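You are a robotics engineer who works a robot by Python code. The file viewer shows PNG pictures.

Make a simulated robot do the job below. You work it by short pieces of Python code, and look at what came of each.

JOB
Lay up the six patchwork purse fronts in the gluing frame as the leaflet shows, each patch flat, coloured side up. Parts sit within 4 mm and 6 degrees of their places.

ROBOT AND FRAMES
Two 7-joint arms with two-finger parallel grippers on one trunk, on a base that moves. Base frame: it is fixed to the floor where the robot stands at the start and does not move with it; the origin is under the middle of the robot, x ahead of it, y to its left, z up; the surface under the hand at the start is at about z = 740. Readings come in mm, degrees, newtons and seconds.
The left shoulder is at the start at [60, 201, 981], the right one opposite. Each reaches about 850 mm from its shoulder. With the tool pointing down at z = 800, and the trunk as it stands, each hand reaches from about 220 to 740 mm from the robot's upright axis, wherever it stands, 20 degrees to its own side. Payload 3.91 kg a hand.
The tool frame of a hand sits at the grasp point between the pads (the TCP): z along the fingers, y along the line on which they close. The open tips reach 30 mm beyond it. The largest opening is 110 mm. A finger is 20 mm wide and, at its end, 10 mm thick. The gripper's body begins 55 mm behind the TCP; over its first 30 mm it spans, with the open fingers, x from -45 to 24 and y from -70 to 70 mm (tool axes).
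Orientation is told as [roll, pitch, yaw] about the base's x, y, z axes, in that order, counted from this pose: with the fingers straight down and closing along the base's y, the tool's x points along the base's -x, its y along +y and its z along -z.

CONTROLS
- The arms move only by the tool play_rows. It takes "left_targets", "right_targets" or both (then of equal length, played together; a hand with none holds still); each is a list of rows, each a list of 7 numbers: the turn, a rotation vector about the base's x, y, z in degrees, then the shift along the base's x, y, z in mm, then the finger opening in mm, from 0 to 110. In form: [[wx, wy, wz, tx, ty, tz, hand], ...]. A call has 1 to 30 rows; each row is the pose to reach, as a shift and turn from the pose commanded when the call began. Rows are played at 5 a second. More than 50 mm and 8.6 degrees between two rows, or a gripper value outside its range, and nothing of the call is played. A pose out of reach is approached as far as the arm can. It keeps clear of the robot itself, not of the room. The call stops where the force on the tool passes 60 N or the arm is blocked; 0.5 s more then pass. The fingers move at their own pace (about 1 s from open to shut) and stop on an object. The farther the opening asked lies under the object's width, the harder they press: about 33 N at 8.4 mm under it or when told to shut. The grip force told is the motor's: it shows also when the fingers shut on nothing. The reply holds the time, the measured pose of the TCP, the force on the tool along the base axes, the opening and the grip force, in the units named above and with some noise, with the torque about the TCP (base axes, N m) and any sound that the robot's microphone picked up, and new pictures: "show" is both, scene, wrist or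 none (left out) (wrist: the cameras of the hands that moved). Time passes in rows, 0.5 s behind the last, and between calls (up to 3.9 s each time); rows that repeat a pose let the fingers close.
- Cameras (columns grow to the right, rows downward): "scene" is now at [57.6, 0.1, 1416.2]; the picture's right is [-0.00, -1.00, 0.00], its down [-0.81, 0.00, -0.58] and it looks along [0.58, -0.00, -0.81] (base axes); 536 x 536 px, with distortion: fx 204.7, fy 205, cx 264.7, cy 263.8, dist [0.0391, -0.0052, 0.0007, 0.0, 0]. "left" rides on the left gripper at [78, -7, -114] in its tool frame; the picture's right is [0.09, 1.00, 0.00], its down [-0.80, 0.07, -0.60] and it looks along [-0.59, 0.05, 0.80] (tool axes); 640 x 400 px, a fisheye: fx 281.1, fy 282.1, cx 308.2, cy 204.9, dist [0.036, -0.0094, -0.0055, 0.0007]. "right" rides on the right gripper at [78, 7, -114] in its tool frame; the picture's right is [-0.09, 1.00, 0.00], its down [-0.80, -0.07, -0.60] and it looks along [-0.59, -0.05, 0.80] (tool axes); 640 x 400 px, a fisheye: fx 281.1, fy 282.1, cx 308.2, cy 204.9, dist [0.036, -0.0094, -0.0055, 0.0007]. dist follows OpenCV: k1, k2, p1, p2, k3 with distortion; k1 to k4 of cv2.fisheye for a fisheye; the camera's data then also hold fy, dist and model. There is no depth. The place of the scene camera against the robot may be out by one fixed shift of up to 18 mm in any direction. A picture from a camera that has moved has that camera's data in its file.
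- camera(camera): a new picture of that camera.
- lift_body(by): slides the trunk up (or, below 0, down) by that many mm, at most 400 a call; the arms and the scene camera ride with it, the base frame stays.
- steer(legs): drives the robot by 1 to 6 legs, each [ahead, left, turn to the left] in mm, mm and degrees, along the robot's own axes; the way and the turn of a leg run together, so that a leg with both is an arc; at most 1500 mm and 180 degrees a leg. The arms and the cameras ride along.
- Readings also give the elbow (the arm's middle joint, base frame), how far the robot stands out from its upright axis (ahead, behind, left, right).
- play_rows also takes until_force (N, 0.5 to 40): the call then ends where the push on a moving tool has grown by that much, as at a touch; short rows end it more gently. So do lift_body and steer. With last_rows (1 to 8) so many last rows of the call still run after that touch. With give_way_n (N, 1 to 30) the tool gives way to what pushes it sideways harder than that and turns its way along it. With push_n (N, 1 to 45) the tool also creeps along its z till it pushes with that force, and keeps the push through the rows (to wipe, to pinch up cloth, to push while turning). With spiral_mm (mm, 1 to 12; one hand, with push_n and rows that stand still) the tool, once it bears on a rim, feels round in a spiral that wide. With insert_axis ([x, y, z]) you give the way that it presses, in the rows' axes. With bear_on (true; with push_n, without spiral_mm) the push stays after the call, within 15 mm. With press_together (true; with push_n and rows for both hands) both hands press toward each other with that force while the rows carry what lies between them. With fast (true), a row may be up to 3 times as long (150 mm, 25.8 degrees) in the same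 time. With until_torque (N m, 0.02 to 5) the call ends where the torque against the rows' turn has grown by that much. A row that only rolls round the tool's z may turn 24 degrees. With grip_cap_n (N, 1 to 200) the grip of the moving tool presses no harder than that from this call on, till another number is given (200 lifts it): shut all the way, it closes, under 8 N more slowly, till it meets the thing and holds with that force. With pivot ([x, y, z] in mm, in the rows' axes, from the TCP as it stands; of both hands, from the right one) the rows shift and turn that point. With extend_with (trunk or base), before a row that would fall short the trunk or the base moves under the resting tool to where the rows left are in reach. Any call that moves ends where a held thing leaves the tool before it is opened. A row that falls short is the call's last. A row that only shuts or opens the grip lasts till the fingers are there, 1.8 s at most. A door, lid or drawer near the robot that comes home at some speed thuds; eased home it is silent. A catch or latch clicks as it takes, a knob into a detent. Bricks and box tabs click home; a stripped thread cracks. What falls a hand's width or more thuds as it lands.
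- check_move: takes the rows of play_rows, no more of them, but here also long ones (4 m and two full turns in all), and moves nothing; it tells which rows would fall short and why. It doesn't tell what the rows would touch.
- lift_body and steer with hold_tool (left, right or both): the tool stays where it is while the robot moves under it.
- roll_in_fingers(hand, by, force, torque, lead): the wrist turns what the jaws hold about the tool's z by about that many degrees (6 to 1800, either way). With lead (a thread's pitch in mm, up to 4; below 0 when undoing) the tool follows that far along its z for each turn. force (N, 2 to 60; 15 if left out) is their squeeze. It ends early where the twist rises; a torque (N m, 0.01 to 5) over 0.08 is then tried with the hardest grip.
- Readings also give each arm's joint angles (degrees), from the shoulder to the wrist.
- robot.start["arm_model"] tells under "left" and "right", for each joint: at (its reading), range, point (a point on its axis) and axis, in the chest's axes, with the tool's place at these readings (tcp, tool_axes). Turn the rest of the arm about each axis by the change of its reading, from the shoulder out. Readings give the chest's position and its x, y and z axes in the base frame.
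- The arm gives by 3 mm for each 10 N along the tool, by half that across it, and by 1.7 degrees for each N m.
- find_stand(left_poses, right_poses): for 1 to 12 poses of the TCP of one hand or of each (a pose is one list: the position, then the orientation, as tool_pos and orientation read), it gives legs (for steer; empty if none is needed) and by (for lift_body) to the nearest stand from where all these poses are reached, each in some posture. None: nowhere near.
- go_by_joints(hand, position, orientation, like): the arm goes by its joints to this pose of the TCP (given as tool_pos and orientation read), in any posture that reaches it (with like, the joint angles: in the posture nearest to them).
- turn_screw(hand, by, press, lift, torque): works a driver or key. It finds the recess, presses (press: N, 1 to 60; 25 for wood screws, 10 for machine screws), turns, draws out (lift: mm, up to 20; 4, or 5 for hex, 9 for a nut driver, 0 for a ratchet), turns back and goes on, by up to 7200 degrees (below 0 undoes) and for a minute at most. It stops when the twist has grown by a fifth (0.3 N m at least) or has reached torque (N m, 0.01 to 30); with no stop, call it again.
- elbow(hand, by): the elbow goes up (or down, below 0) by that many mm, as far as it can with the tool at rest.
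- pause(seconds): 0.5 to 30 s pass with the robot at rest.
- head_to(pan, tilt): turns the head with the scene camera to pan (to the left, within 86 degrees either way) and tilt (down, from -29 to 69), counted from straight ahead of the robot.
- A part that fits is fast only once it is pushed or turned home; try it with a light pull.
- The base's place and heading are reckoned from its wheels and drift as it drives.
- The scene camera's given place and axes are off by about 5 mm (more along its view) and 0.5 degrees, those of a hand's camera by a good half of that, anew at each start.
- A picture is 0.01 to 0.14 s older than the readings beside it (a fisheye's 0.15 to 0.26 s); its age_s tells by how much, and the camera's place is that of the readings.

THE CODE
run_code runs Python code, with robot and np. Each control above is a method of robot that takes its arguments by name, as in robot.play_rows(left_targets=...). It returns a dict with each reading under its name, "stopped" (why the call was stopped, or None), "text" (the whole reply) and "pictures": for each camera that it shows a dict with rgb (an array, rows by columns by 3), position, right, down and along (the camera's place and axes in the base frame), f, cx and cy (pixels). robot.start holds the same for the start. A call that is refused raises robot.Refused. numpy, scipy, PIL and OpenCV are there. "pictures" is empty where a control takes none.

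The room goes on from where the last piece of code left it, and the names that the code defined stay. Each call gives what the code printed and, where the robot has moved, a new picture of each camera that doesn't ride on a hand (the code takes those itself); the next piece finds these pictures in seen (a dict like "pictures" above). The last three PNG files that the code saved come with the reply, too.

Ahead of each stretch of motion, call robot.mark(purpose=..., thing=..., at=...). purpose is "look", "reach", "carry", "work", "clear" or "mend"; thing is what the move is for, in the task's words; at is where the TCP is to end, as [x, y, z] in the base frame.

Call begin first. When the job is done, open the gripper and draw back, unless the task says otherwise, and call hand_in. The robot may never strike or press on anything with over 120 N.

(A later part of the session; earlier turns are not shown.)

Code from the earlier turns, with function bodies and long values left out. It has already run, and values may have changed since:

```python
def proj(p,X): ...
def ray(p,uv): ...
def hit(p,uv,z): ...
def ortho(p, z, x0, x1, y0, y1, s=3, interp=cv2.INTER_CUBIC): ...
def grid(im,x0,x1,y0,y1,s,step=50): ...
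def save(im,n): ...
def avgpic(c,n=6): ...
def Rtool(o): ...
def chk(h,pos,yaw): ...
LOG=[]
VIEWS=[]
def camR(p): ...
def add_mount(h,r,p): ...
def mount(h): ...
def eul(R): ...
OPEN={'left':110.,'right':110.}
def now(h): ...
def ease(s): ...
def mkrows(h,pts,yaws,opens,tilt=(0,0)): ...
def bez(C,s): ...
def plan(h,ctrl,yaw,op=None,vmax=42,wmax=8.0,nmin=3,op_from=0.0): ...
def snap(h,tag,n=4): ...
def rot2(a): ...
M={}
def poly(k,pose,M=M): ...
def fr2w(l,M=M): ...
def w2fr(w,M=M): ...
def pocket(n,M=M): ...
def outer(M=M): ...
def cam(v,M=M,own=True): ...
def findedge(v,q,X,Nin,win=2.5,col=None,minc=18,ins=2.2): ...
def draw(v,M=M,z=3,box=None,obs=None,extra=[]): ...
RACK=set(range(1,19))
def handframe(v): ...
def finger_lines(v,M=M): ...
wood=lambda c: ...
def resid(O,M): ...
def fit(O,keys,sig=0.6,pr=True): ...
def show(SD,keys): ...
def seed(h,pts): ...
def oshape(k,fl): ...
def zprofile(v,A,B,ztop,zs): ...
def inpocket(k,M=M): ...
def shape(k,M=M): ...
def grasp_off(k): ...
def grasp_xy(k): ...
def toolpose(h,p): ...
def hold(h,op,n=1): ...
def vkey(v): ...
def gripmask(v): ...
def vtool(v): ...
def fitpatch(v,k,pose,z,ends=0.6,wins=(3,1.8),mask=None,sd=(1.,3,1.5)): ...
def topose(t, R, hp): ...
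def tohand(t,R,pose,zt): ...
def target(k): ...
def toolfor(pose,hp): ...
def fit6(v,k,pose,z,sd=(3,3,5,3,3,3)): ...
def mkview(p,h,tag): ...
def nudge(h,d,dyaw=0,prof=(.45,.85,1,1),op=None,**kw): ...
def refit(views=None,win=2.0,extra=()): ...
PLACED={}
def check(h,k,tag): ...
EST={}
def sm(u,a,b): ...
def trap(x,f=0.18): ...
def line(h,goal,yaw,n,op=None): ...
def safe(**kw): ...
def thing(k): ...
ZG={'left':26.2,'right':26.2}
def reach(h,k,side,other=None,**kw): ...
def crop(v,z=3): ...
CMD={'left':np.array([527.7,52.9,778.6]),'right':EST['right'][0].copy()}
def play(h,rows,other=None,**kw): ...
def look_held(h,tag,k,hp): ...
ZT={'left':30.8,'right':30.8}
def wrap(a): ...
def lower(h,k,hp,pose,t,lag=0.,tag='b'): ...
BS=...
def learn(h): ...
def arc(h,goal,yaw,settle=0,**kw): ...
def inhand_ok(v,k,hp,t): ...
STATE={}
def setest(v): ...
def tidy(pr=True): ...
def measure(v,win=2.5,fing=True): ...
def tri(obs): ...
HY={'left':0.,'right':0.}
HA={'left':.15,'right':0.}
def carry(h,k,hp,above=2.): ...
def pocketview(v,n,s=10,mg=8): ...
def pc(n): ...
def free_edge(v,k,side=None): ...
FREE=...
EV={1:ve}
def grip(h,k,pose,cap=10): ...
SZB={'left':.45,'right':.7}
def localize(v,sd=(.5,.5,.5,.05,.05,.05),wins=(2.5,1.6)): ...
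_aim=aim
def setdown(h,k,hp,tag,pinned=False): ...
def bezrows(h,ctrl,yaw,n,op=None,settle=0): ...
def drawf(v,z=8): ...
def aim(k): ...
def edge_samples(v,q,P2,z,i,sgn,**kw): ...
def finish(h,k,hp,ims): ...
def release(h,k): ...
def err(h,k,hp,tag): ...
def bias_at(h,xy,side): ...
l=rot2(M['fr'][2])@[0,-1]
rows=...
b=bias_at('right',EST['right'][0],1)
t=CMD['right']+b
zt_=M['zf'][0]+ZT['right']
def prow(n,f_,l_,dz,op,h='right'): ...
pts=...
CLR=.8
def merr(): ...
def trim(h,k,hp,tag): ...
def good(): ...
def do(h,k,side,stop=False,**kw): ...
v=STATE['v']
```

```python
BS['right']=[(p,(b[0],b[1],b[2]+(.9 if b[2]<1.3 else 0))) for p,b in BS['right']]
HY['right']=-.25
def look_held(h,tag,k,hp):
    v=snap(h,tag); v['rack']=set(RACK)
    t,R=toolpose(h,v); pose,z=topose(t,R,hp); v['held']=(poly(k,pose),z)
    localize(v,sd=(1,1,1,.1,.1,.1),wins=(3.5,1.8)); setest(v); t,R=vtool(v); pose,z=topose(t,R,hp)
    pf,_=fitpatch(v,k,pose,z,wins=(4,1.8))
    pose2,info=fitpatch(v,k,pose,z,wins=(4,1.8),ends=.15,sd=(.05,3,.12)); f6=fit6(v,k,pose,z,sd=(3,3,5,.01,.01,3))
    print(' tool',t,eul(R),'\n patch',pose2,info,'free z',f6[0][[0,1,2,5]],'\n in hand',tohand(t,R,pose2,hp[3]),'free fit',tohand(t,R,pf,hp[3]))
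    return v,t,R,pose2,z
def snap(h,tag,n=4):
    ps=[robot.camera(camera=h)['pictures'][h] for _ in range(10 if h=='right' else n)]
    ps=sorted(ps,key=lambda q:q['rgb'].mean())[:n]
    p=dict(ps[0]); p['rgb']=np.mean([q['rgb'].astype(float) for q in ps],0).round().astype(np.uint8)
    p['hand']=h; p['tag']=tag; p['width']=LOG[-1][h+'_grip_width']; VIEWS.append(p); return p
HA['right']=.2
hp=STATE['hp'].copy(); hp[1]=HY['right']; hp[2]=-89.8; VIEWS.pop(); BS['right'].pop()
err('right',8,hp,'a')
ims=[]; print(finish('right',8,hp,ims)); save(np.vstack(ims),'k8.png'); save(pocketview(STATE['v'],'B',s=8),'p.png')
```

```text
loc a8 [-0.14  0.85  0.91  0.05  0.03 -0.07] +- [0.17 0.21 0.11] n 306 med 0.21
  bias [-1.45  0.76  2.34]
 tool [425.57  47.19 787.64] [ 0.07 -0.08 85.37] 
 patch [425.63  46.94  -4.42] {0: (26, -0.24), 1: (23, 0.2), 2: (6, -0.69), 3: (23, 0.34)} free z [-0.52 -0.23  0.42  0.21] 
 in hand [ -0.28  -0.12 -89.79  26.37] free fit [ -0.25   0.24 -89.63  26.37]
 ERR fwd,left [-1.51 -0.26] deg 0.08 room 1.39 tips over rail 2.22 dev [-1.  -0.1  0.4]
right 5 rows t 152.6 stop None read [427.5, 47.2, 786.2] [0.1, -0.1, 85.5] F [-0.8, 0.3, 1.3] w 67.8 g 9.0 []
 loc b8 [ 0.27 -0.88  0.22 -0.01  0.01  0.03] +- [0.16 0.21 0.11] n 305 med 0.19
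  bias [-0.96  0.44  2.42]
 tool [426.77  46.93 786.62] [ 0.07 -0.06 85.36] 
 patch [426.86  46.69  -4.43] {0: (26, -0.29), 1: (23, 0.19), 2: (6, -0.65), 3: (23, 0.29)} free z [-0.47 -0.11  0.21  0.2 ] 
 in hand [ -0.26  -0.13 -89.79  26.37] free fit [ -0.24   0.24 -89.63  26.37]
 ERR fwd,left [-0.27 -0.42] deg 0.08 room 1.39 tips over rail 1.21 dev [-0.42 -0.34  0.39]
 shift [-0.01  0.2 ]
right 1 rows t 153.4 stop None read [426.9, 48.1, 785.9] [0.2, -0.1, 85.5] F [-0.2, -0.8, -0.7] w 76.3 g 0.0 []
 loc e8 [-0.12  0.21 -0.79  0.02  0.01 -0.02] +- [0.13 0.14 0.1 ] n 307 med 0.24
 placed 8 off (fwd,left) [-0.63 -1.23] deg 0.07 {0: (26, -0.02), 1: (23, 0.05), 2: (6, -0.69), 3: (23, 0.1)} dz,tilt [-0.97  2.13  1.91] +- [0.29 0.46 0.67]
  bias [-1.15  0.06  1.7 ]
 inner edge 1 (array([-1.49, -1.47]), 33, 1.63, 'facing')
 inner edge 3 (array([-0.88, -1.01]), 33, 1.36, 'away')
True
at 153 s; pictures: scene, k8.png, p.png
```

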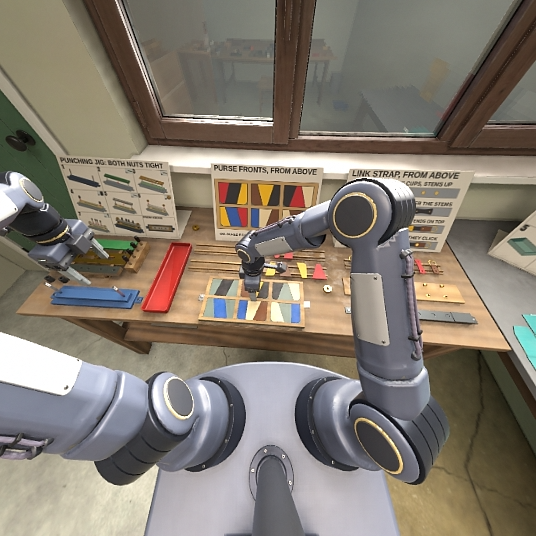

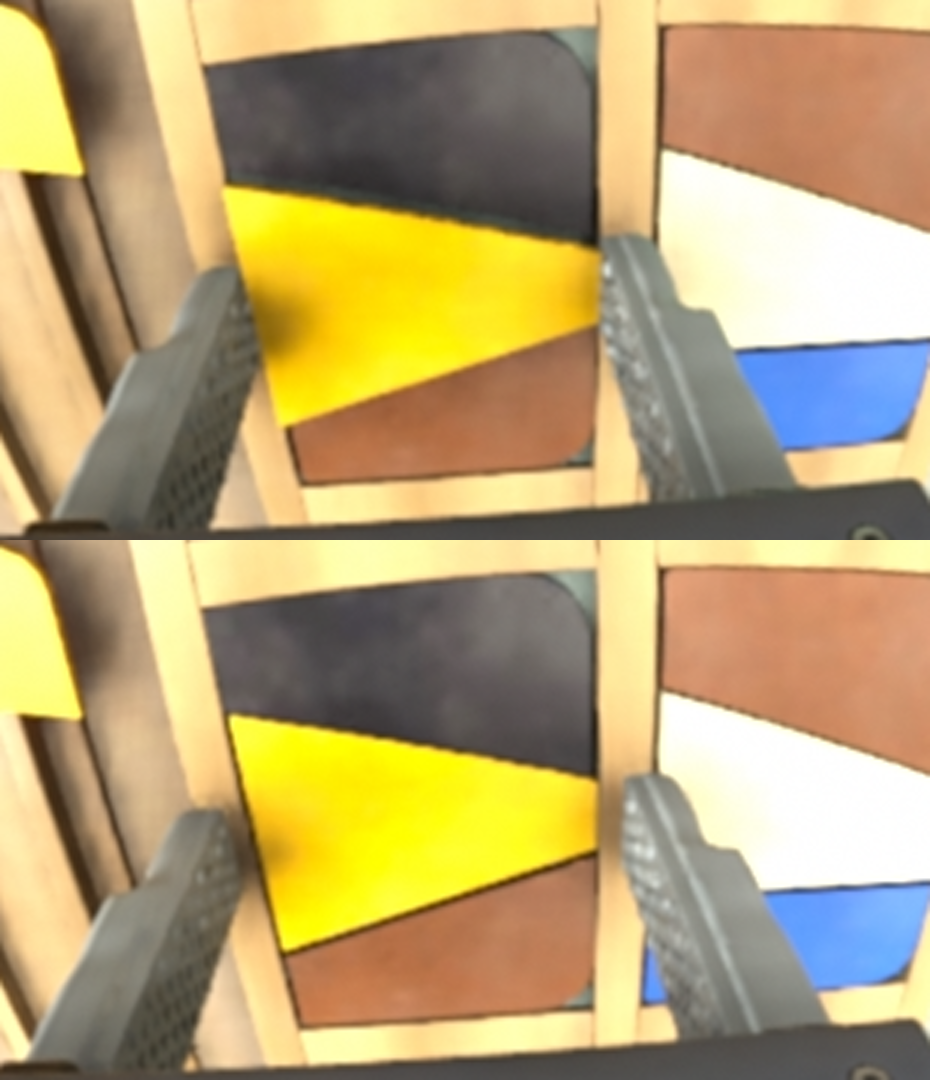

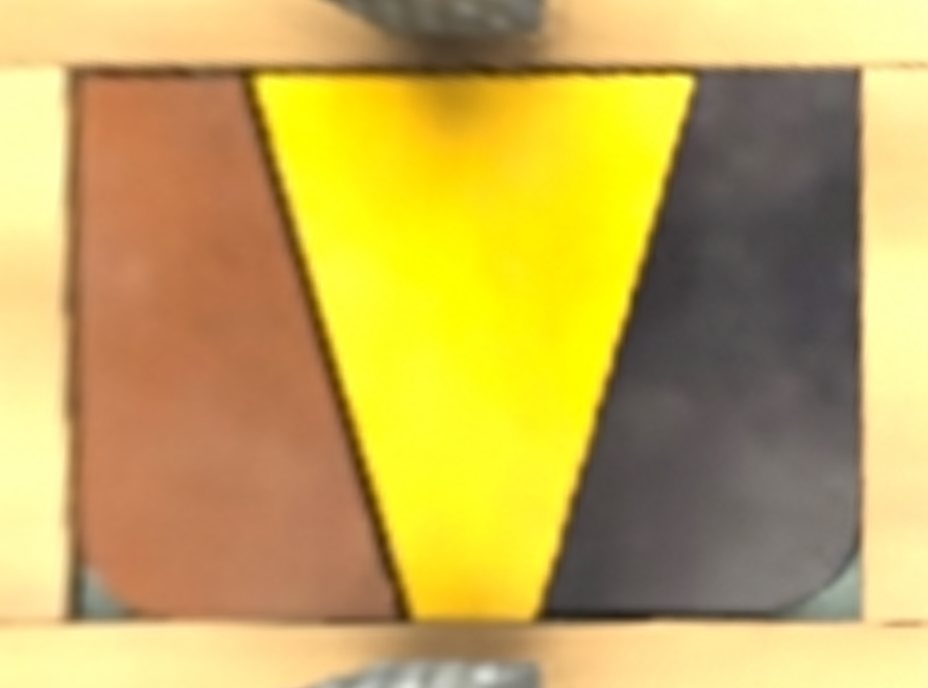

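```python
def tidy(pr=False):
    VIEWS[:]=[w for w in VIEWS if w['tag'][0] in 'ghspa']
    old={k:target(k) for k in PLACED}; os_={k:inpocket(k) for k in PLACED}; O,SD=refit(win=1.8)
    for k in PLACED: PLACED[k]=PLACED[k]+target(k)-old[k]
    for (k,i) in FREE: S0,S1=os_[k],inpocket(k); a,b=((1,2) if i==1 else (0,3)); FREE[k,i]=FREE[k,i]+np.array([S0[a,1]-S1[a,1],S0[b,1]-S1[b,1]])
    if pr: show(SD,['zp','zf','fr','cright','fright','bright','gap'])
    return O,SD
O,SD=tidy(True)
for k_,i_ in[(14,1),(2,3)]:
    print(k_,FREE[k_,i_],[(w['tag'],free_edge(w,k_,i_)) for w in [EV[8],EV[9]]+[w for w in VIEWS if w['tag'] in('a9','a8')]])
SZB['right']=1.2
def aim(k):
    tg,room=_aim(k); tg[:2]+=rot2(M['fr'][2])@[.15,0]; return tg,room
print(do('right',18,+1)); save(pocketview(STATE['v'],'C',s=8),'p.png')
```

```text
n 10626 median |r| px 0.141
zp [754.22] +- [0.54]
zf [754.21] +- [0.54]
fr [387.28  50.74  -4.49] +- [0.23 0.25 0.05]
cright [ 3.63 -1.46 -1.95 -0.39  0.11 -0.12] +- [0.37 0.43 0.48 0.06 0.05 0.05]
fright [-0.12  0.22 -0.08  0.03 -0.45  0.81] +- [0.35 0.32 0.44 0.1  0.07 0.09]
bright [0.22 0.17] +- [0.04 0.04]
gap [1.39] +- [0.08]
14 [-0.18 -0.03] [('e8', None), ('m9c', (array([-0.08,  0.23]), 20, 1.92, 'away')), ('a9', None), ('a8', None)]
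2 [0.45 0.31] [('e8', None), ('m9c', None), ('a9', None), ('a8', None)]
right 14 rows t 156.5 stop None read [504.5, -195.8, 779.1] [0.2, -0.1, 85.5] F [-0.1, -0.9, -0.2] w 76.3 g 0.1 []
 loc g18 [ 0.89  0.43  0.83  0.02 -0.04 -0.02] +- [0.29 0.28 0.46] n 114 med 0.15
  bias [-1.03  0.74  2.59]
 tool [ 504.51 -196.45  780.79] [ 0.12  0.01 85.34] goal [ 505.32 -196.52  780.02] patch [ 505.27 -196.56   -4.71] model [ 505.32 -196.53   -4.45] {0: (6, -0.68), 1: (23, -0.13), 2: (26, -0.11), 3: (23, -0.2)}
right 1 rows t 157.7 stop None read [505.0, -195.6, 779.9] [0.1, 0.0, 85.5] F [-1.0, 0.3, 1.7] w 67.5 g 8.3 []
 loc c18 [-0.   -0.4  -0.53 -0.03 -0.02  0.01] +- [0.55 0.49 0.45] n 52 med 0.11
  bias [-0.79  0.38  2.15]
 gripped [ 504.74 -196.81  780.34] {0: (6, -0.71), 1: (23, -0.15), 2: (26, -0.18), 3: (23, -0.3)} depth by fix/size/command [26.12 27.81 25.8 ] in hand [  0.17  -0.31 -89.97  26.19]
right 14 rows t 160.6 stop None read [418.5, -63.0, 786.3] [0.1, 0.0, 85.5] F [-0.4, 0.2, 0.0] w 67.4 g 8.7 []
 loc a18 [ 1.11 -0.81 -0.94 -0.01  0.07 -0.07] +- [0.19 0.22 0.16] n 328 med 0.21
  bias [-0.32  0.61  2.58]
 tool [418.4  -64.15 786.74] [ 0.08  0.14 85.41] 
 patch [418.66 -64.    -4.4 ] {0: (6, -0.68), 1: (23, 0.1), 2: (26, -0.19), 3: (23, 0.17)} free z [ 0.24  0.05  0.02 -0.08] 
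 in hand [  0.24  -0.28 -89.81  26.19] free fit [  0.25  -0.52 -89.87  26.19]
 ERR fwd,left [ 0.13 -0.12] deg 0.1 room 1.07 tips over rail 1.48 dev [ 0.09 -0.1   0.49]
 shift [-0.07  0.08]
right 1 rows t 161.4 stop None read [417.8, -64.1, 785.9] [0.2, 0.2, 85.0] F [-0.6, -0.6, -0.7] w 76.3 g 0.1 []
 loc e18 [ 1.02  0.51 -0.69  0.01  0.02  0.02] +- [0.14 0.14 0.13] n 329 med 0.21
 placed 18 off (fwd,left) [ 0.53 -0.46] deg -0.24 {0: (5, -1.22), 1: (23, 0.15), 2: (26, 0.04), 3: (23, 0.31)} dz,tilt [-2.8   6.15 -3.62] +- [0.35 0.8  0.94]
  bias [-0.54  0.35  2.02]
 inner edge 1 (array([-0.8 , -0.77]), 33, 1.65, 'facing')
 inner edge 3 (array([-0.16,  0.3 ]), 33, 1.34, 'away')
True
at 161 s; pictures: scene, k18.png, p.png
```

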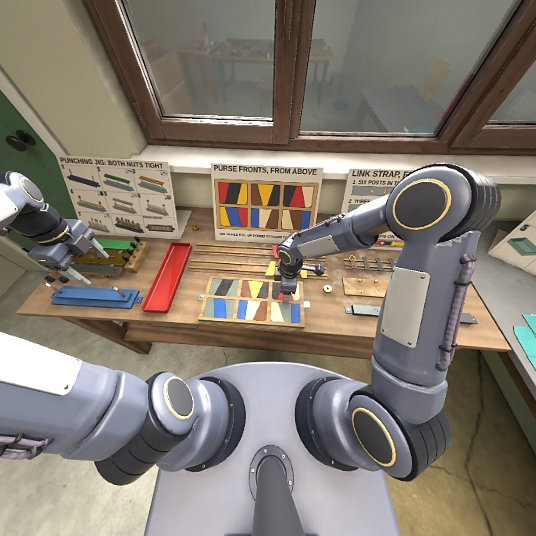

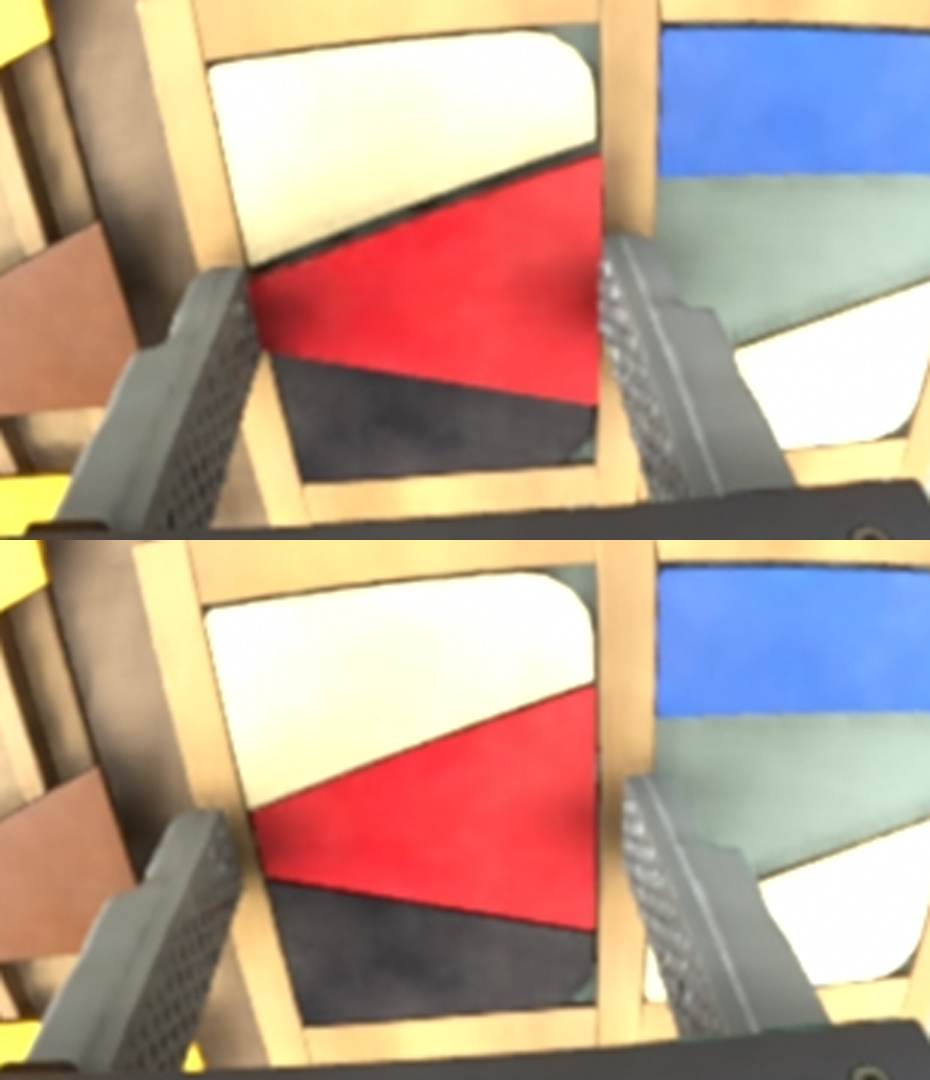

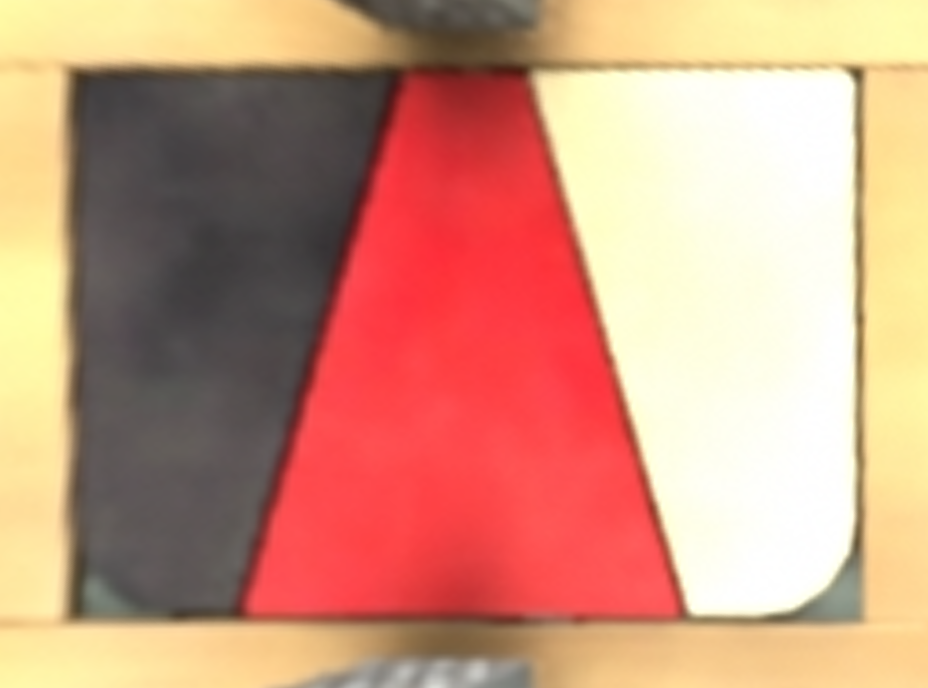

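```python
_grip=grip
def grip(h,k,pose,cap=10):
    v,hp=_grip(h,k,pose,cap)
    if h=='right': hp[3]-=.4; hp[0]-=.22   # landings lay about 0.3 mm nearer the camera than measured
    return v,hp
def inhand_ok(v,k,hp,t):
    R=vtool(v)[1]; pose,z=topose(t,R,hp); p2,_=fitpatch(v,k,pose,z,wins=(4,1.8),ends=.15,sd=(.05,3,.12)); return abs(tohand(t,R,p2,hp[3])[0]-hp[0])<.7
tidy()
print(do('right',15,+1)); save(pocketview(STATE['v'],'A',s=8),'p.png')
```

```text
n 11099 median |r| px 0.143
right 9 rows t 163.4 stop None read [520.2, -13.0, 779.7] [-0.1, 0.3, 85.8] F [0.0, -0.6, -0.2] w 76.3 g 0.1 []
 loc g15 [-0.28  0.73  2.24  0.14  0.05  0.03] +- [0.17 0.17 0.12] n 416 med 0.23
  bias [-0.04  0.86  3.68]
 tool [520.   -14.38 781.81] [-0.06  0.35 85.82] goal [519.55 -14.56 780.11] patch [519.48 -15.16  -4.45] model [519.51 -15.05  -4.38] {0: (8, -0.27), 1: (19, -0.15), 2: (12, -0.24), 3: (23, -0.18)}
right 1 rows t 164.6 stop None read [520.1, -13.3, 781.2] [0.1, -0.1, 86.0] F [-0.1, -0.6, 2.3] w 67.4 g 9.4 []
 loc c15 [ 0.9  -0.93  0.26  0.01 -0.02 -0.05] +- [0.15 0.15 0.12] n 361 med 0.21
  bias [-0.54  1.02  2.64]
 gripped [519.5  -14.22 780.77] {0: (8, -0.35), 1: (19, -0.14), 2: (12, -0.62), 3: (23, -0.23)} depth by fix/size/command [26.46 28.47 25.8 ] in hand [ -0.93  -0.03 -90.3   26.45]
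right 14 rows t 167.5 stop None read [433.8, 126.9, 786.9] [0.3, 0.2, 85.5] F [-0.8, 0.0, 0.4] w 67.4 g 8.9 []
 loc a15 [-1.14 -0.1   0.58  0.02  0.06 -0.02] +- [0.25 0.26 0.18] n 150 med 0.15
  bias [-0.09  0.07  2.46]
 tool [433.75 124.95 786.56] [ 0.22  0.09 85.43] 
 patch [433.81 123.71  -4.84] {0: (8, -0.9), 1: (19, 0.1), 2: (12, -0.36), 3: (23, 0.17)} free z [ 0.05  0.58 -1.08 -0.83] 
 in hand [ -1.19  -0.26 -90.28  26.05] free fit [ -1.19  -0.36 -90.52  26.05]
 ERR fwd,left [ 0.56 -0.59] deg -0.34 room 1.18 tips over rail 1.21 dev [ 0.44 -0.4   0.3 ]
 shift [-0.26  0.46]
right 1 rows t 168.3 stop None read [434.9, 126.5, 786.1] [0.2, 0.2, 84.9] F [0.8, -0.6, 0.0] w 76.5 g 0.0 []
 loc e15 [-0.39  0.65 -0.45  0.03  0.02 -0.01] +- [0.15 0.16 0.16] n 158 med 0.21
 placed 15 off (fwd,left) [0.38 1.36] deg -0.24 {0: (8, -0.43), 1: (19, 0.04), 2: (12, -0.14), 3: (23, 0.02)} dz,tilt [-1.33  1.44  0.23] +- [0.28 0.47 0.89]
  bias [-0.12  0.5   1.76]
 inner edge 3 (array([1.45, 1.62]), 33, 1.39, 'away')
True
at 168 s; pictures: scene, k15.png, p.png
```

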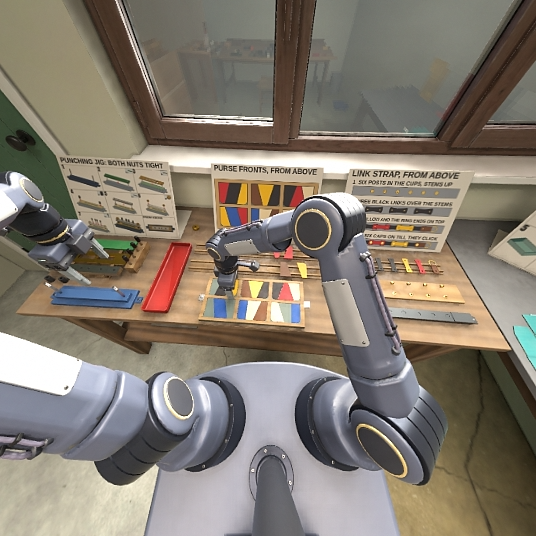

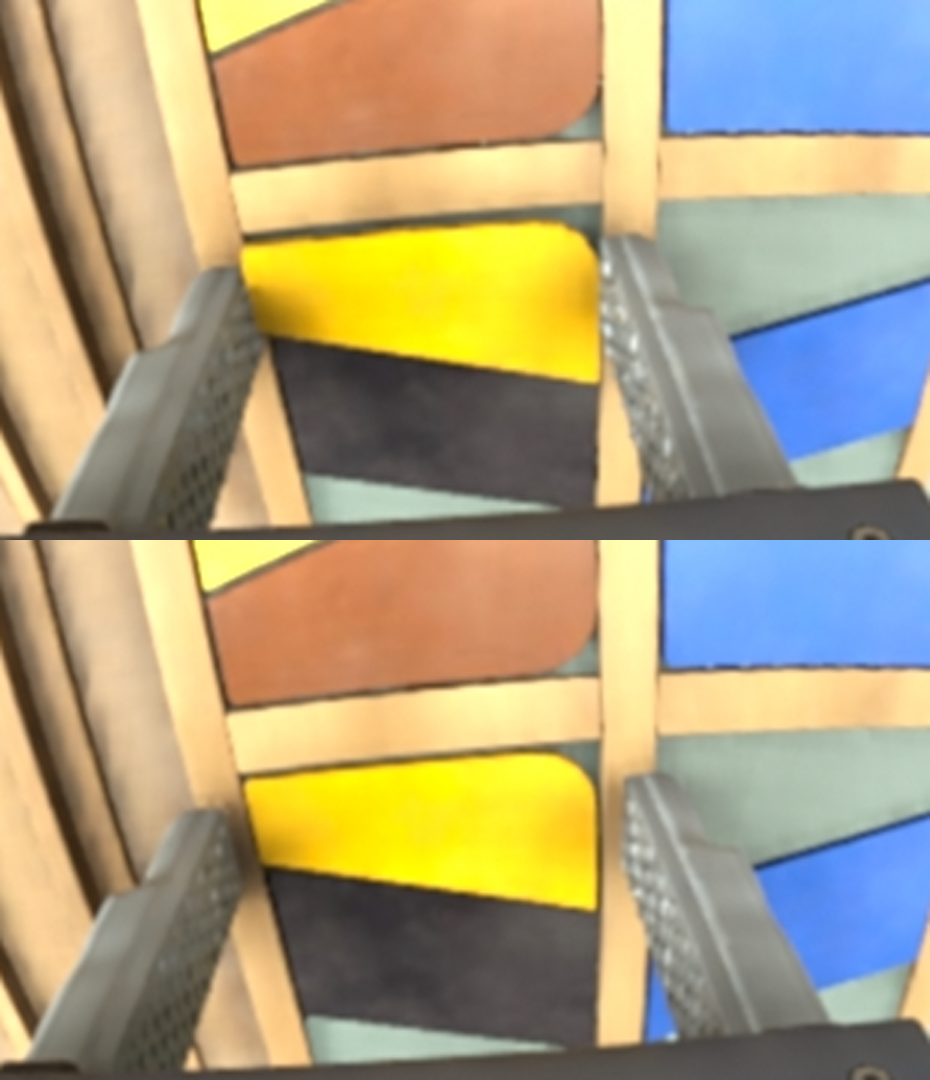

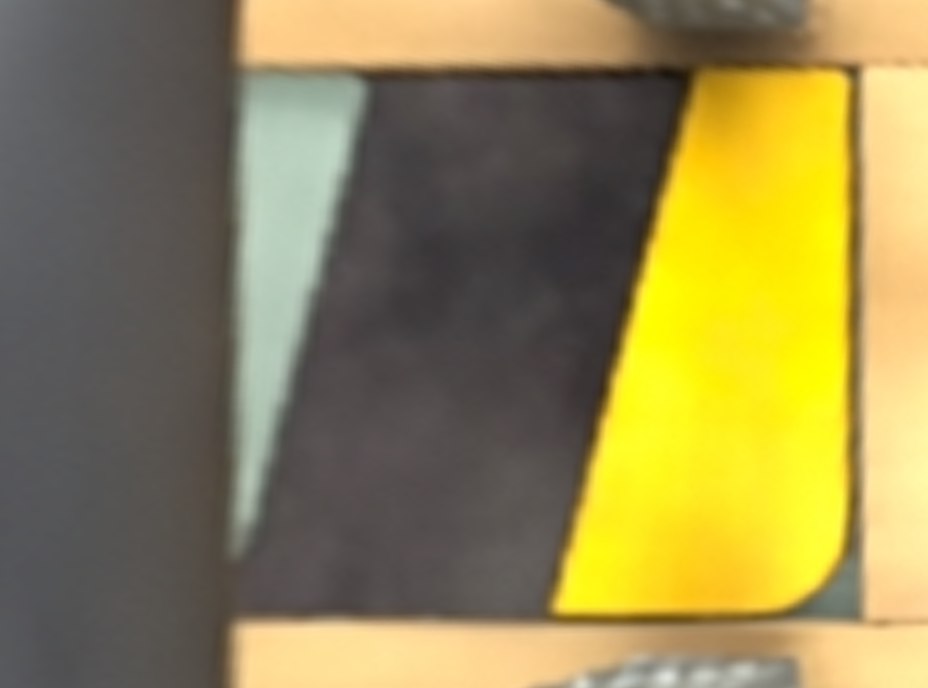

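```python
def grip(h,k,pose,cap=10):
    v,hp=_grip(h,k,pose,cap)
    if h=='right': hp[3]-=.15; hp[0]-=.08
    return v,hp
tidy()
print(FREE[4,1],free_edge(EV[15],4,1),aim(6)[1])
print(do('right',6,+1)); save(pocketview(STATE['v'],'D',s=8),'p.png')
```

```text
n 11688 median |r| px 0.145
[-0.58 -0.65] (array([ 0.1 , -0.31]), 18, 1.26, 'facing') 0.858942305165046
right 13 rows t 171.2 stop None read [606.1, -35.8, 778.0] [0.0, 0.1, 85.6] F [-0.1, -0.8, -0.3] w 76.5 g 0.1 []
 loc g6 [-1.41 -1.46  0.22 -0.04  0.04  0.04] +- [0.2  0.16 0.18] n 383 med 0.22
  bias [-0.62  0.44  2.52]
 tool [604.03 -37.03 780.46] [-0.15  0.19 85.4 ] goal [604.27 -36.62 779.96] patch [604.34 -37.06  -4.23] model [604.23 -37.12  -4.5 ] {0: (17, -0.13), 1: (19, -0.18), 2: (3, -0.46), 3: (23, -0.24)}
right 1 rows t 172.6 stop None read [605.7, -35.3, 778.5] [0.2, 0.3, 85.7] F [0.8, 0.1, 2.2] w 67.5 g 8.6 []
 loc c6 [-0.92  0.06 -0.16 -0.07 -0.01  0.02] +- [0.17 0.14 0.2 ] n 338 med 0.18
  bias [0.17 0.72 2.16]
 gripped [604.82 -36.75 780.1 ] {0: (17, -0.19), 1: (19, -0.25), 2: (3, -0.36), 3: (23, -0.26)} depth by fix/size/command [25.94 27.72 25.8 ] in hand [ -0.4   -0.12 -89.61  25.97]
right 18 rows t 176.3 stop None read [353.8, 131.7, 786.0] [0.1, 0.0, 85.5] F [-0.7, 0.1, 0.0] w 67.4 g 9.0 []
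 loc a6 [ 1.13 -0.39 -0.41  0.    0.03 -0.05] +- [0.25 0.27 0.21] n 136 med 0.17
  bias [-0.82  0.07  1.66]
 tool [353.01 130.18 785.64] [ 0.08  0.09 85.42] 
 patch [353.17 129.51  -4.37] {0: (17, -0.4), 1: (19, -0.02), 2: (3, -0.31), 3: (23, -0.02)} free z [-0.11  0.3  -0.79  0.  ] 
 in hand [ -0.61  -0.25 -89.79  25.82] free fit [ -0.67   0.07 -89.79  25.82]
 ERR fwd,left [-0.33 -0.68] deg 0.14 room 0.86 tips over rail 0.4 dev [-0.21 -0.3  -0.25]
right 5 rows t 177.4 stop None read [352.7, 130.3, 785.6] [0.1, 0.0, 85.5] F [-0.8, 0.2, -0.6] w 67.4 g 9.2 []
 loc b6 [-0.38 -0.49 -1.21 -0.04  0.06  0.06] +- [0.24 0.26 0.21] n 148 med 0.17
  bias [-1.1   0.51  1.18]
 tool [352.94 131.03 785.17] [ 0.14  0.06 85.37] 
 patch [353.07 130.38  -4.44] {0: (17, -0.35), 1: (19, -0.03), 2: (3, -0.26), 3: (23, -0.01)} free z [-0.1   0.3  -0.79 -0.06] 
 in hand [ -0.62  -0.25 -89.81  25.82] free fit [ -0.65   0.06 -89.85  25.82]
 ERR fwd,left [-0.5   0.18] deg 0.07 room 0.86 tips over rail -0.07 dev [-0.36  0.11 -0.52]
 shift [ 0.29 -0.19]
right 1 rows t 178.2 stop None read [354.4, 131.4, 786.8] [0.2, 0.1, 85.5] F [0.4, -0.3, -0.2] w 76.7 g 0.0 []
 loc e6 [-0.98  0.19 -0.97 -0.01  0.05  0.05] +- [0.15 0.18 0.17] n 142 med 0.18
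 placed 6 off (fwd,left) [-0.57  0.12] deg 0.03 {0: (17, -0.05), 1: (19, -0.14), 2: (2, -1.17), 3: (23, -0.07)} dz,tilt [-2.47  1.28  1.07] +- [0.41 0.58 0.82]
  bias [-0.12  0.34  1.66]
 inner edge 3 (array([0.21, 0.15]), 33, 1.4, 'away')
True
at 178 s; pictures: scene, k6.png, p.png
```

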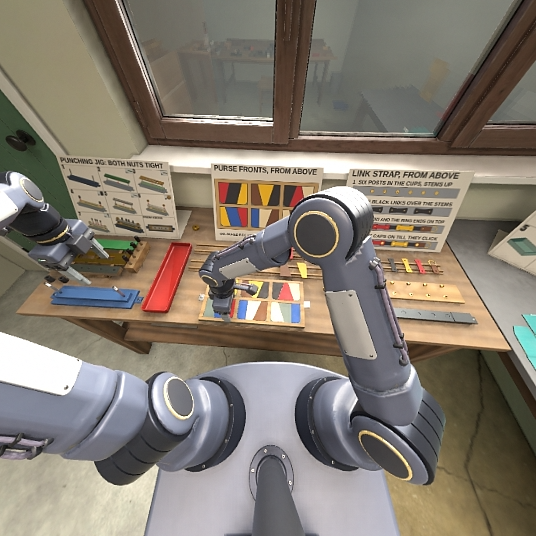

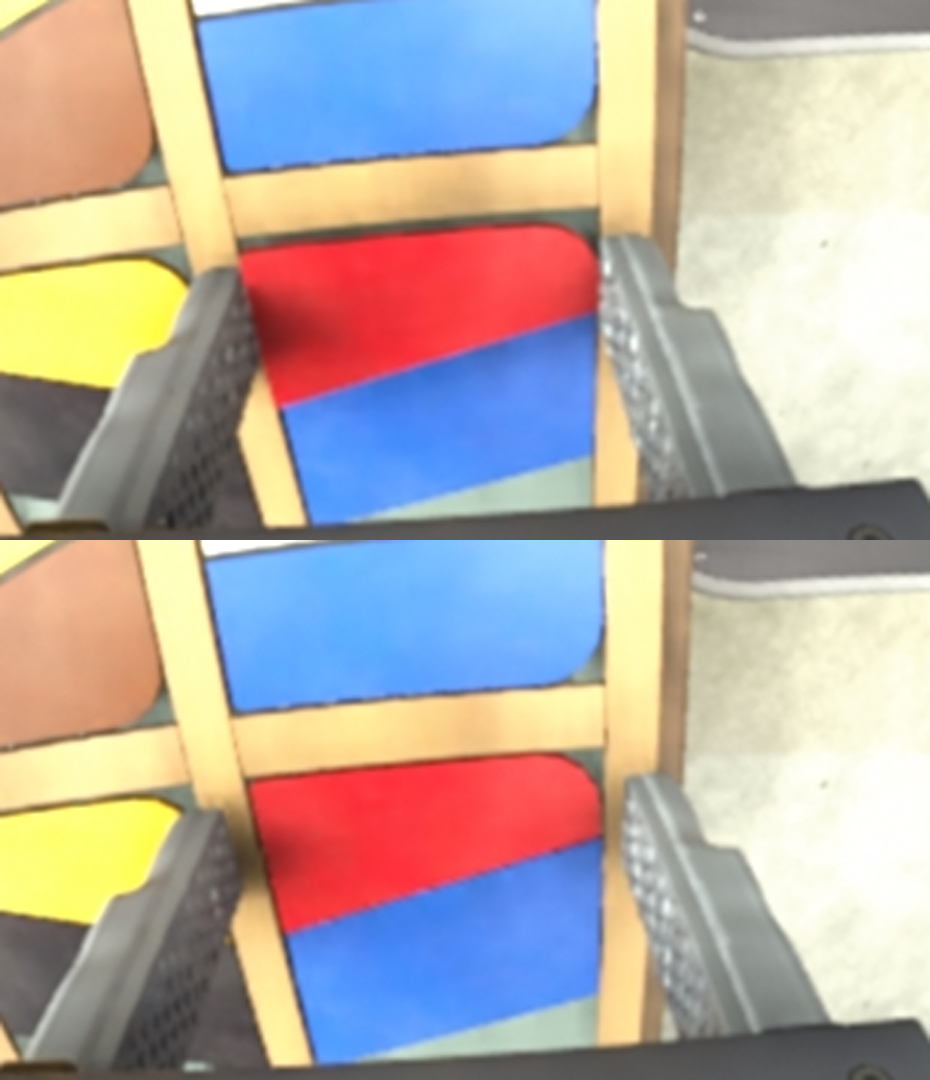

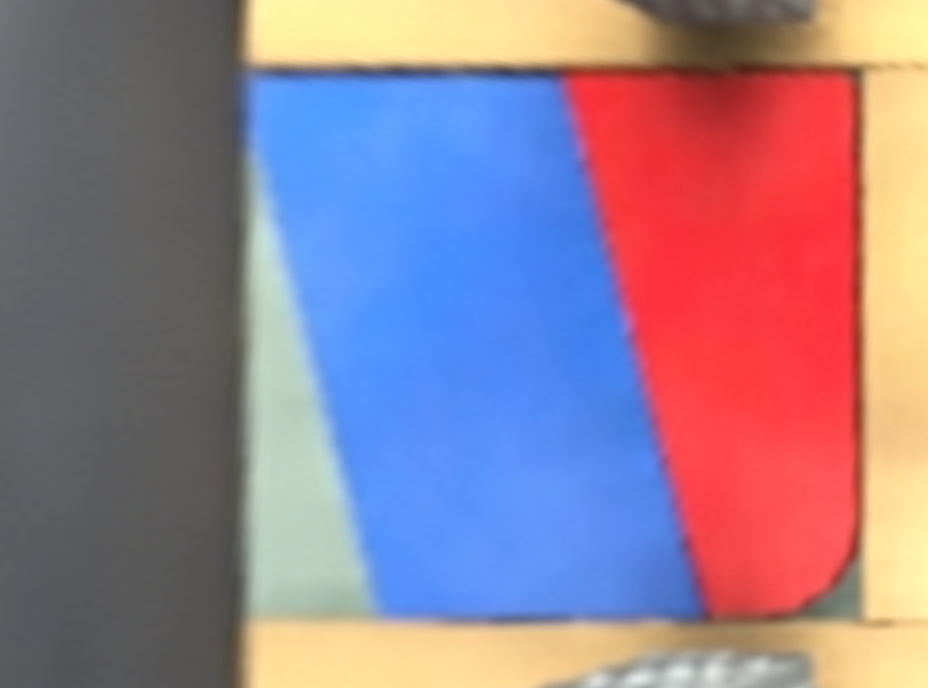

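```python
tidy(); CLR=.9
print(FREE[4,3],aim(17)[1])
print(do('right',17,+1)); save(pocketview(STATE['v'],'D',s=8),'p.png')
```

```text
n 12236 median |r| px 0.147
[-0.39 -0.61] 1.3525167015396646
right 15 rows t 181.5 stop None read [510.5, -134.0, 780.3] [0.2, 0.1, 85.5] F [-1.1, -0.4, -0.7] w 76.7 g 0.1 []
 loc g17 [ 0.45 -0.18 -0.25 -0.03 -0.08 -0.02] +- [0.27 0.24 0.33] n 158 med 0.15
  bias [-0.18  0.76  2.85]
 tool [ 510.14 -135.25  780.78] [ 0.06  0.11 85.29] goal [ 509.98 -135.3   779.98] patch [ 509.91 -135.81   -4.12] model [ 509.94 -135.8    -4.52] {0: (12, -0.32), 1: (19, -0.1), 2: (8, -0.17), 3: (23, -0.11)}
right 1 rows t 183.0 stop None read [510.8, -133.7, 780.7] [-0.1, 0.2, 85.5] F [-0.9, -0.4, -0.2] w 67.2 g 8.5 []
 loc c17 [ 0.09 -0.29 -0.66 -0.02 -0.01 -0.  ] +- [0.31 0.3  0.38] n 104 med 0.14
  bias [-0.01  1.38  2.33]
 gripped [ 510.3  -134.63  780.26] {0: (12, -0.35), 1: (19, -0.09), 2: (8, -0.23), 3: (23, -0.07)} depth by fix/size/command [26.08 27.3  25.8 ] in hand [ -0.62  -0.25 -89.31  26.09]
right 30 rows t 189.1 stop None read [359.4, 200.1, 784.9] [-0.1, -0.1, -94.8] F [0.3, -0.2, 0.0] w 67.2 g 8.5 []
 loc a17 [ 0.99  0.61 -1.11  0.04 -0.02  0.04] +- [0.33 0.25 0.29] n 81 med 0.12
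  bias [-0.54  1.38  1.53]
 tool [359.24 200.5  785.86] [ -0.19  -0.12 -94.88] 
 patch [ 358.96  201.18 -184.58] {0: (12, -0.29), 1: (19, -0.09), 2: (8, -0.18), 3: (23, -0.24)} free z [-0.13 -0.67 -1.28  0.34] 
 in hand [ -0.71  -0.25 -89.7   25.94] free fit [ -0.71  -0.31 -89.4   25.94]
 ERR fwd,left [-0.15  0.89] deg -0.08 room 1.35 tips over rail 0.6 dev [ 0.    0.47 -0.15]
right 5 rows t 190.8 stop None read [359.4, 200.1, 785.0] [-0.1, -0.1, -94.8] F [0.0, 0.0, -0.1] w 67.2 g 8.1 []
 loc b17 [ 0.98  0.61 -1.15  0.04 -0.03  0.04] +- [0.33 0.25 0.29] n 82 med 0.09
  bias [-0.64  1.89  1.49]
 tool [359.23 200.48 785.83] [ -0.19  -0.13 -94.88] 
 patch [ 358.95  201.14 -184.55] {0: (12, -0.29), 1: (19, -0.08), 2: (8, -0.19), 3: (23, -0.23)} free z [-0.12 -0.68 -1.25  0.37] 
 in hand [ -0.68  -0.25 -89.67  25.94] free fit [ -0.69  -0.3  -89.38  25.94]
 ERR fwd,left [-0.16  0.84] deg -0.06 room 1.35 tips over rail 0.57 dev [-0.06  0.65 -0.12]
right 5 rows t 191.9 stop None read [359.1, 200.0, 786.0] [-0.1, -0.1, -94.8] F [-0.2, 0.5, 0.1] w 67.2 g 8.3 []
 loc t17 [ 0.02 -0.72 -0.95  0.01 -0.   -0.02] +- [0.34 0.25 0.28] n 82 med 0.14
  bias [-0.92  1.03  1.83]
 tool [359.   199.29 786.17] [ -0.21  -0.01 -94.84] 
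 patch [ 358.7   199.97 -184.55] {0: (12, -0.32), 1: (19, -0.11), 2: (8, -0.17), 3: (23, -0.22)} free z [-0.15 -0.77 -1.37  0.35] 
 in hand [ -0.66  -0.25 -89.71  25.94] free fit [ -0.67  -0.29 -89.41  25.94]
 ERR fwd,left [-0.32 -0.33] deg -0.05 room 1.35 tips over rail 0.91 dev [-0.26 -0.16  0.17]
 shift [0.2  0.26]
right 1 rows t 192.7 stop None read [359.5, 200.1, 785.9] [-0.2, -0.2, -94.8] F [-0.1, 0.8, -0.7] w 76.6 g 0.0 []
 loc e17 [-0.05  0.42 -0.42  0.02  0.01  0.01] +- [0.19 0.17 0.21] n 76 med 0.14
 placed 17 off (fwd,left) [ 0.47 -0.  ] deg -0.04 {0: (12, -0.29), 1: (19, -0.09), 2: (8, -0.3), 3: (23, -0.09)} dz,tilt [-1.88  0.71 -0.86] +- [0.47 0.5  0.89]
  bias [-0.28  1.65  0.93]
 inner edge 1 (array([-0.15,  0.04]), 33, 1.4, 'away')
True
at 193 s; pictures: scene, k17.png, p.png
```

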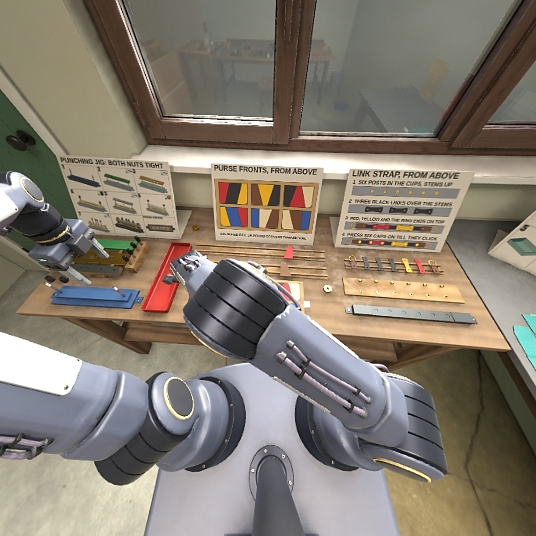

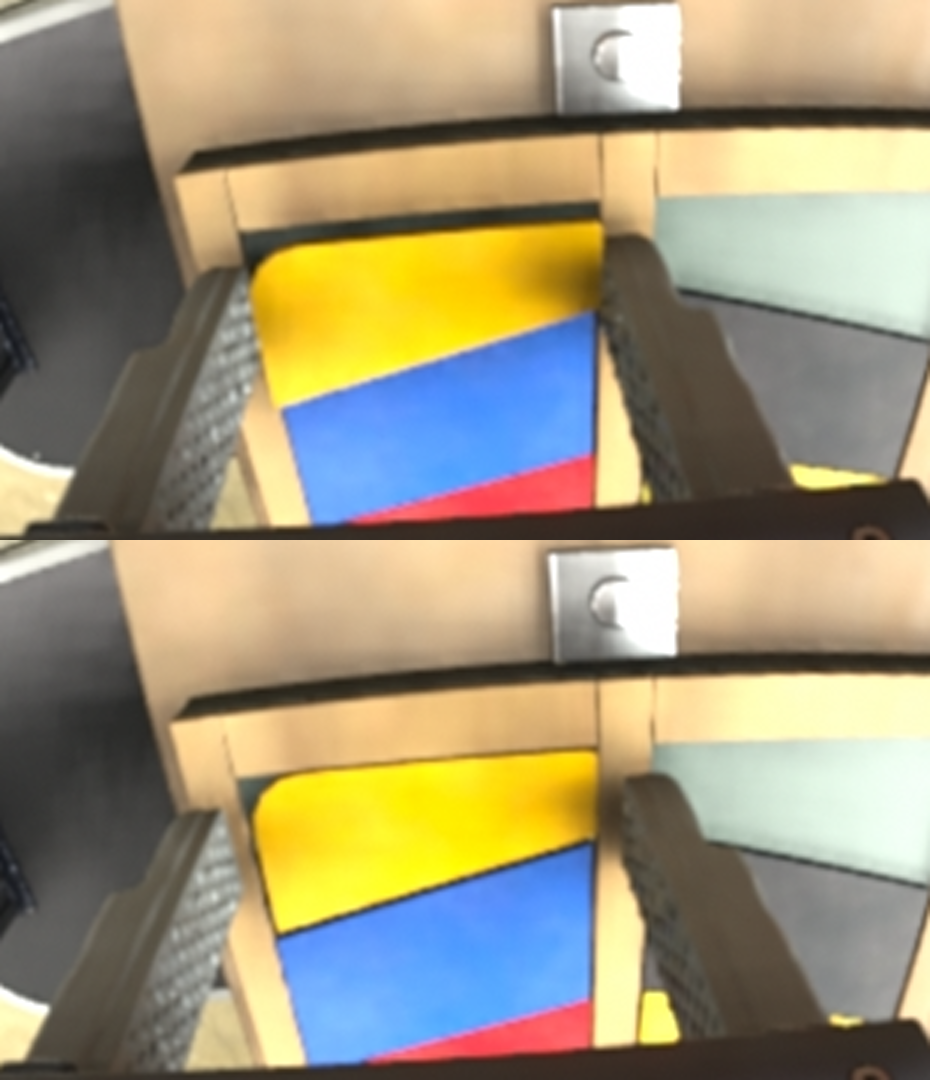

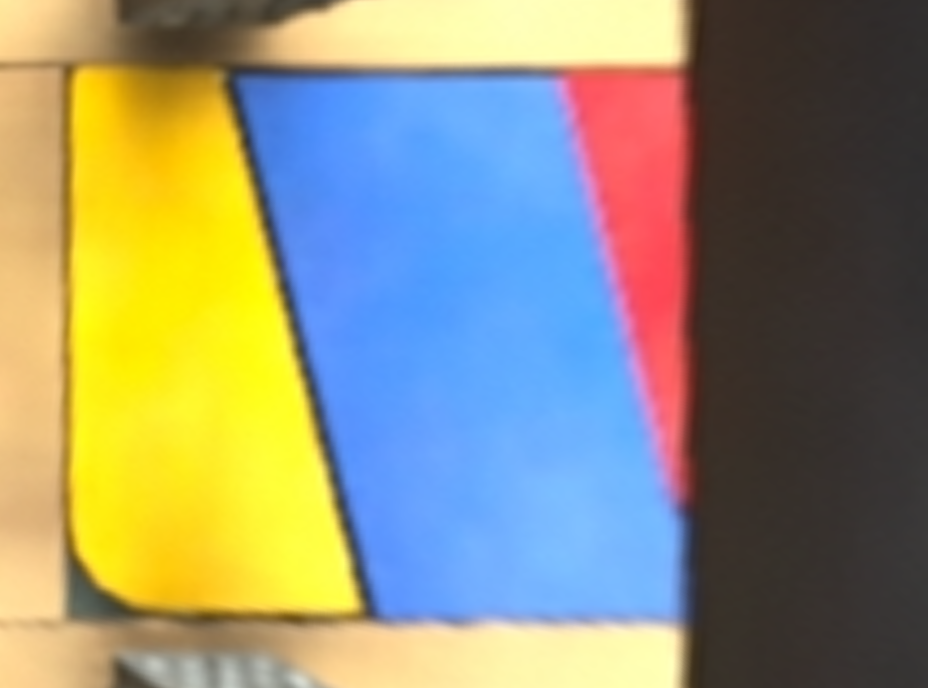

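```python
tidy()
print(FREE[5,3],aim(7)[1])
print(do('right',7,-1)); save(pocketview(STATE['v'],'A',s=8),'p.png')
```

```text
n 12498 median |r| px 0.146
[0.1  0.37] 0.9618686625167077
right 18 rows t 196.4 stop None read [599.9, -87.8, 779.7] [-0.2, -0.2, -94.8] F [0.3, 0.5, -0.5] w 76.6 g 0.1 []
 loc g7 [ 1.13 -1.69  2.09 -0.07 -0.    0.01] +- [0.21 0.28 0.35] n 257 med 0.18
  bias [-0.7   0.84  4.94]
 tool [599.58 -89.16 783.02] [ -0.29  -0.19 -94.85] goal [600.02 -89.22 780.06] patch [600.01 -89.53  -4.3 ] model [599.99 -89.71  -4.41] {0: (3, -0.71), 1: (19, -0.5), 2: (17, -0.11), 3: (23, -0.2)}
right 1 rows t 197.8 stop None read [599.2, -88.7, 779.4] [0.1, 0.0, -94.4] F [-0.5, -0.4, -0.1] w 67.6 g 8.4 []
 loc c7 [ 0.2   0.48 -0.16  0.04 -0.02 -0.  ] +- [0.23 0.24 0.32] n 206 med 0.2
  bias [-0.27  1.45  1.92]
 gripped [600.01 -88.55 780.  ] {0: (3, -0.33), 1: (19, -0.3), 2: (17, -0.17), 3: (23, -0.15)} depth by fix/size/command [25.75 27.51 25.8 ] in hand [ 0.86 -0.02 90.34 25.85]
right 30 rows t 203.9 stop None read [439.6, 194.2, 785.4] [0.1, 0.1, 85.0] F [-0.7, 0.4, 0.1] w 67.5 g 7.6 []
 loc a7 [-0.04  0.03 -0.78  0.03  0.   -0.01] +- [0.26 0.29 0.19] n 111 med 0.22
  bias [-0.31  0.63  1.53]
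 tool [438.59 193.71 785.89] [ 0.01  0.12 84.98] 
 patch [438.88 194.16 175.16] {0: (3, -0.33), 1: (19, -0.16), 2: (17, -0.52), 3: (23, -0.06)} free z [ 0.06  0.66 -1.59 -0.1 ] 
 in hand [ 0.54 -0.25 90.17 25.7 ] free fit [ 0.62  0.08 90.05 25.7 ]
 ERR fwd,left [ 0.14 -0.23] deg -0.34 room 0.96 tips over rail 0.54 dev [ 0.11  0.04 -0.26]
 shift [-0.06  0.37]
right 1 rows t 205.3 stop None read [439.4, 194.7, 785.8] [0.1, 0.2, 85.0] F [0.2, 0.2, 1.2] w 76.4 g 0.0 []
 loc e7 [-0.19  0.06 -0.15  0.01  0.01  0.01] +- [0.15 0.19 0.17] n 111 med 0.23
 placed 7 off (fwd,left) [-0.21 -0.44] deg 0.04 {0: (3, -0.79), 1: (19, -0.3), 2: (17, -0.13), 3: (23, -0.07)} dz,tilt [-1.57 -0.74 -2.09] +- [0.41 0.56 0.95]
  bias [-0.43  0.99  1.86]
 inner edge 1 (array([-0.44, -0.37]), 33, 1.6, 'facing')
True
at 205 s; pictures: scene, k7.png, p.png
```

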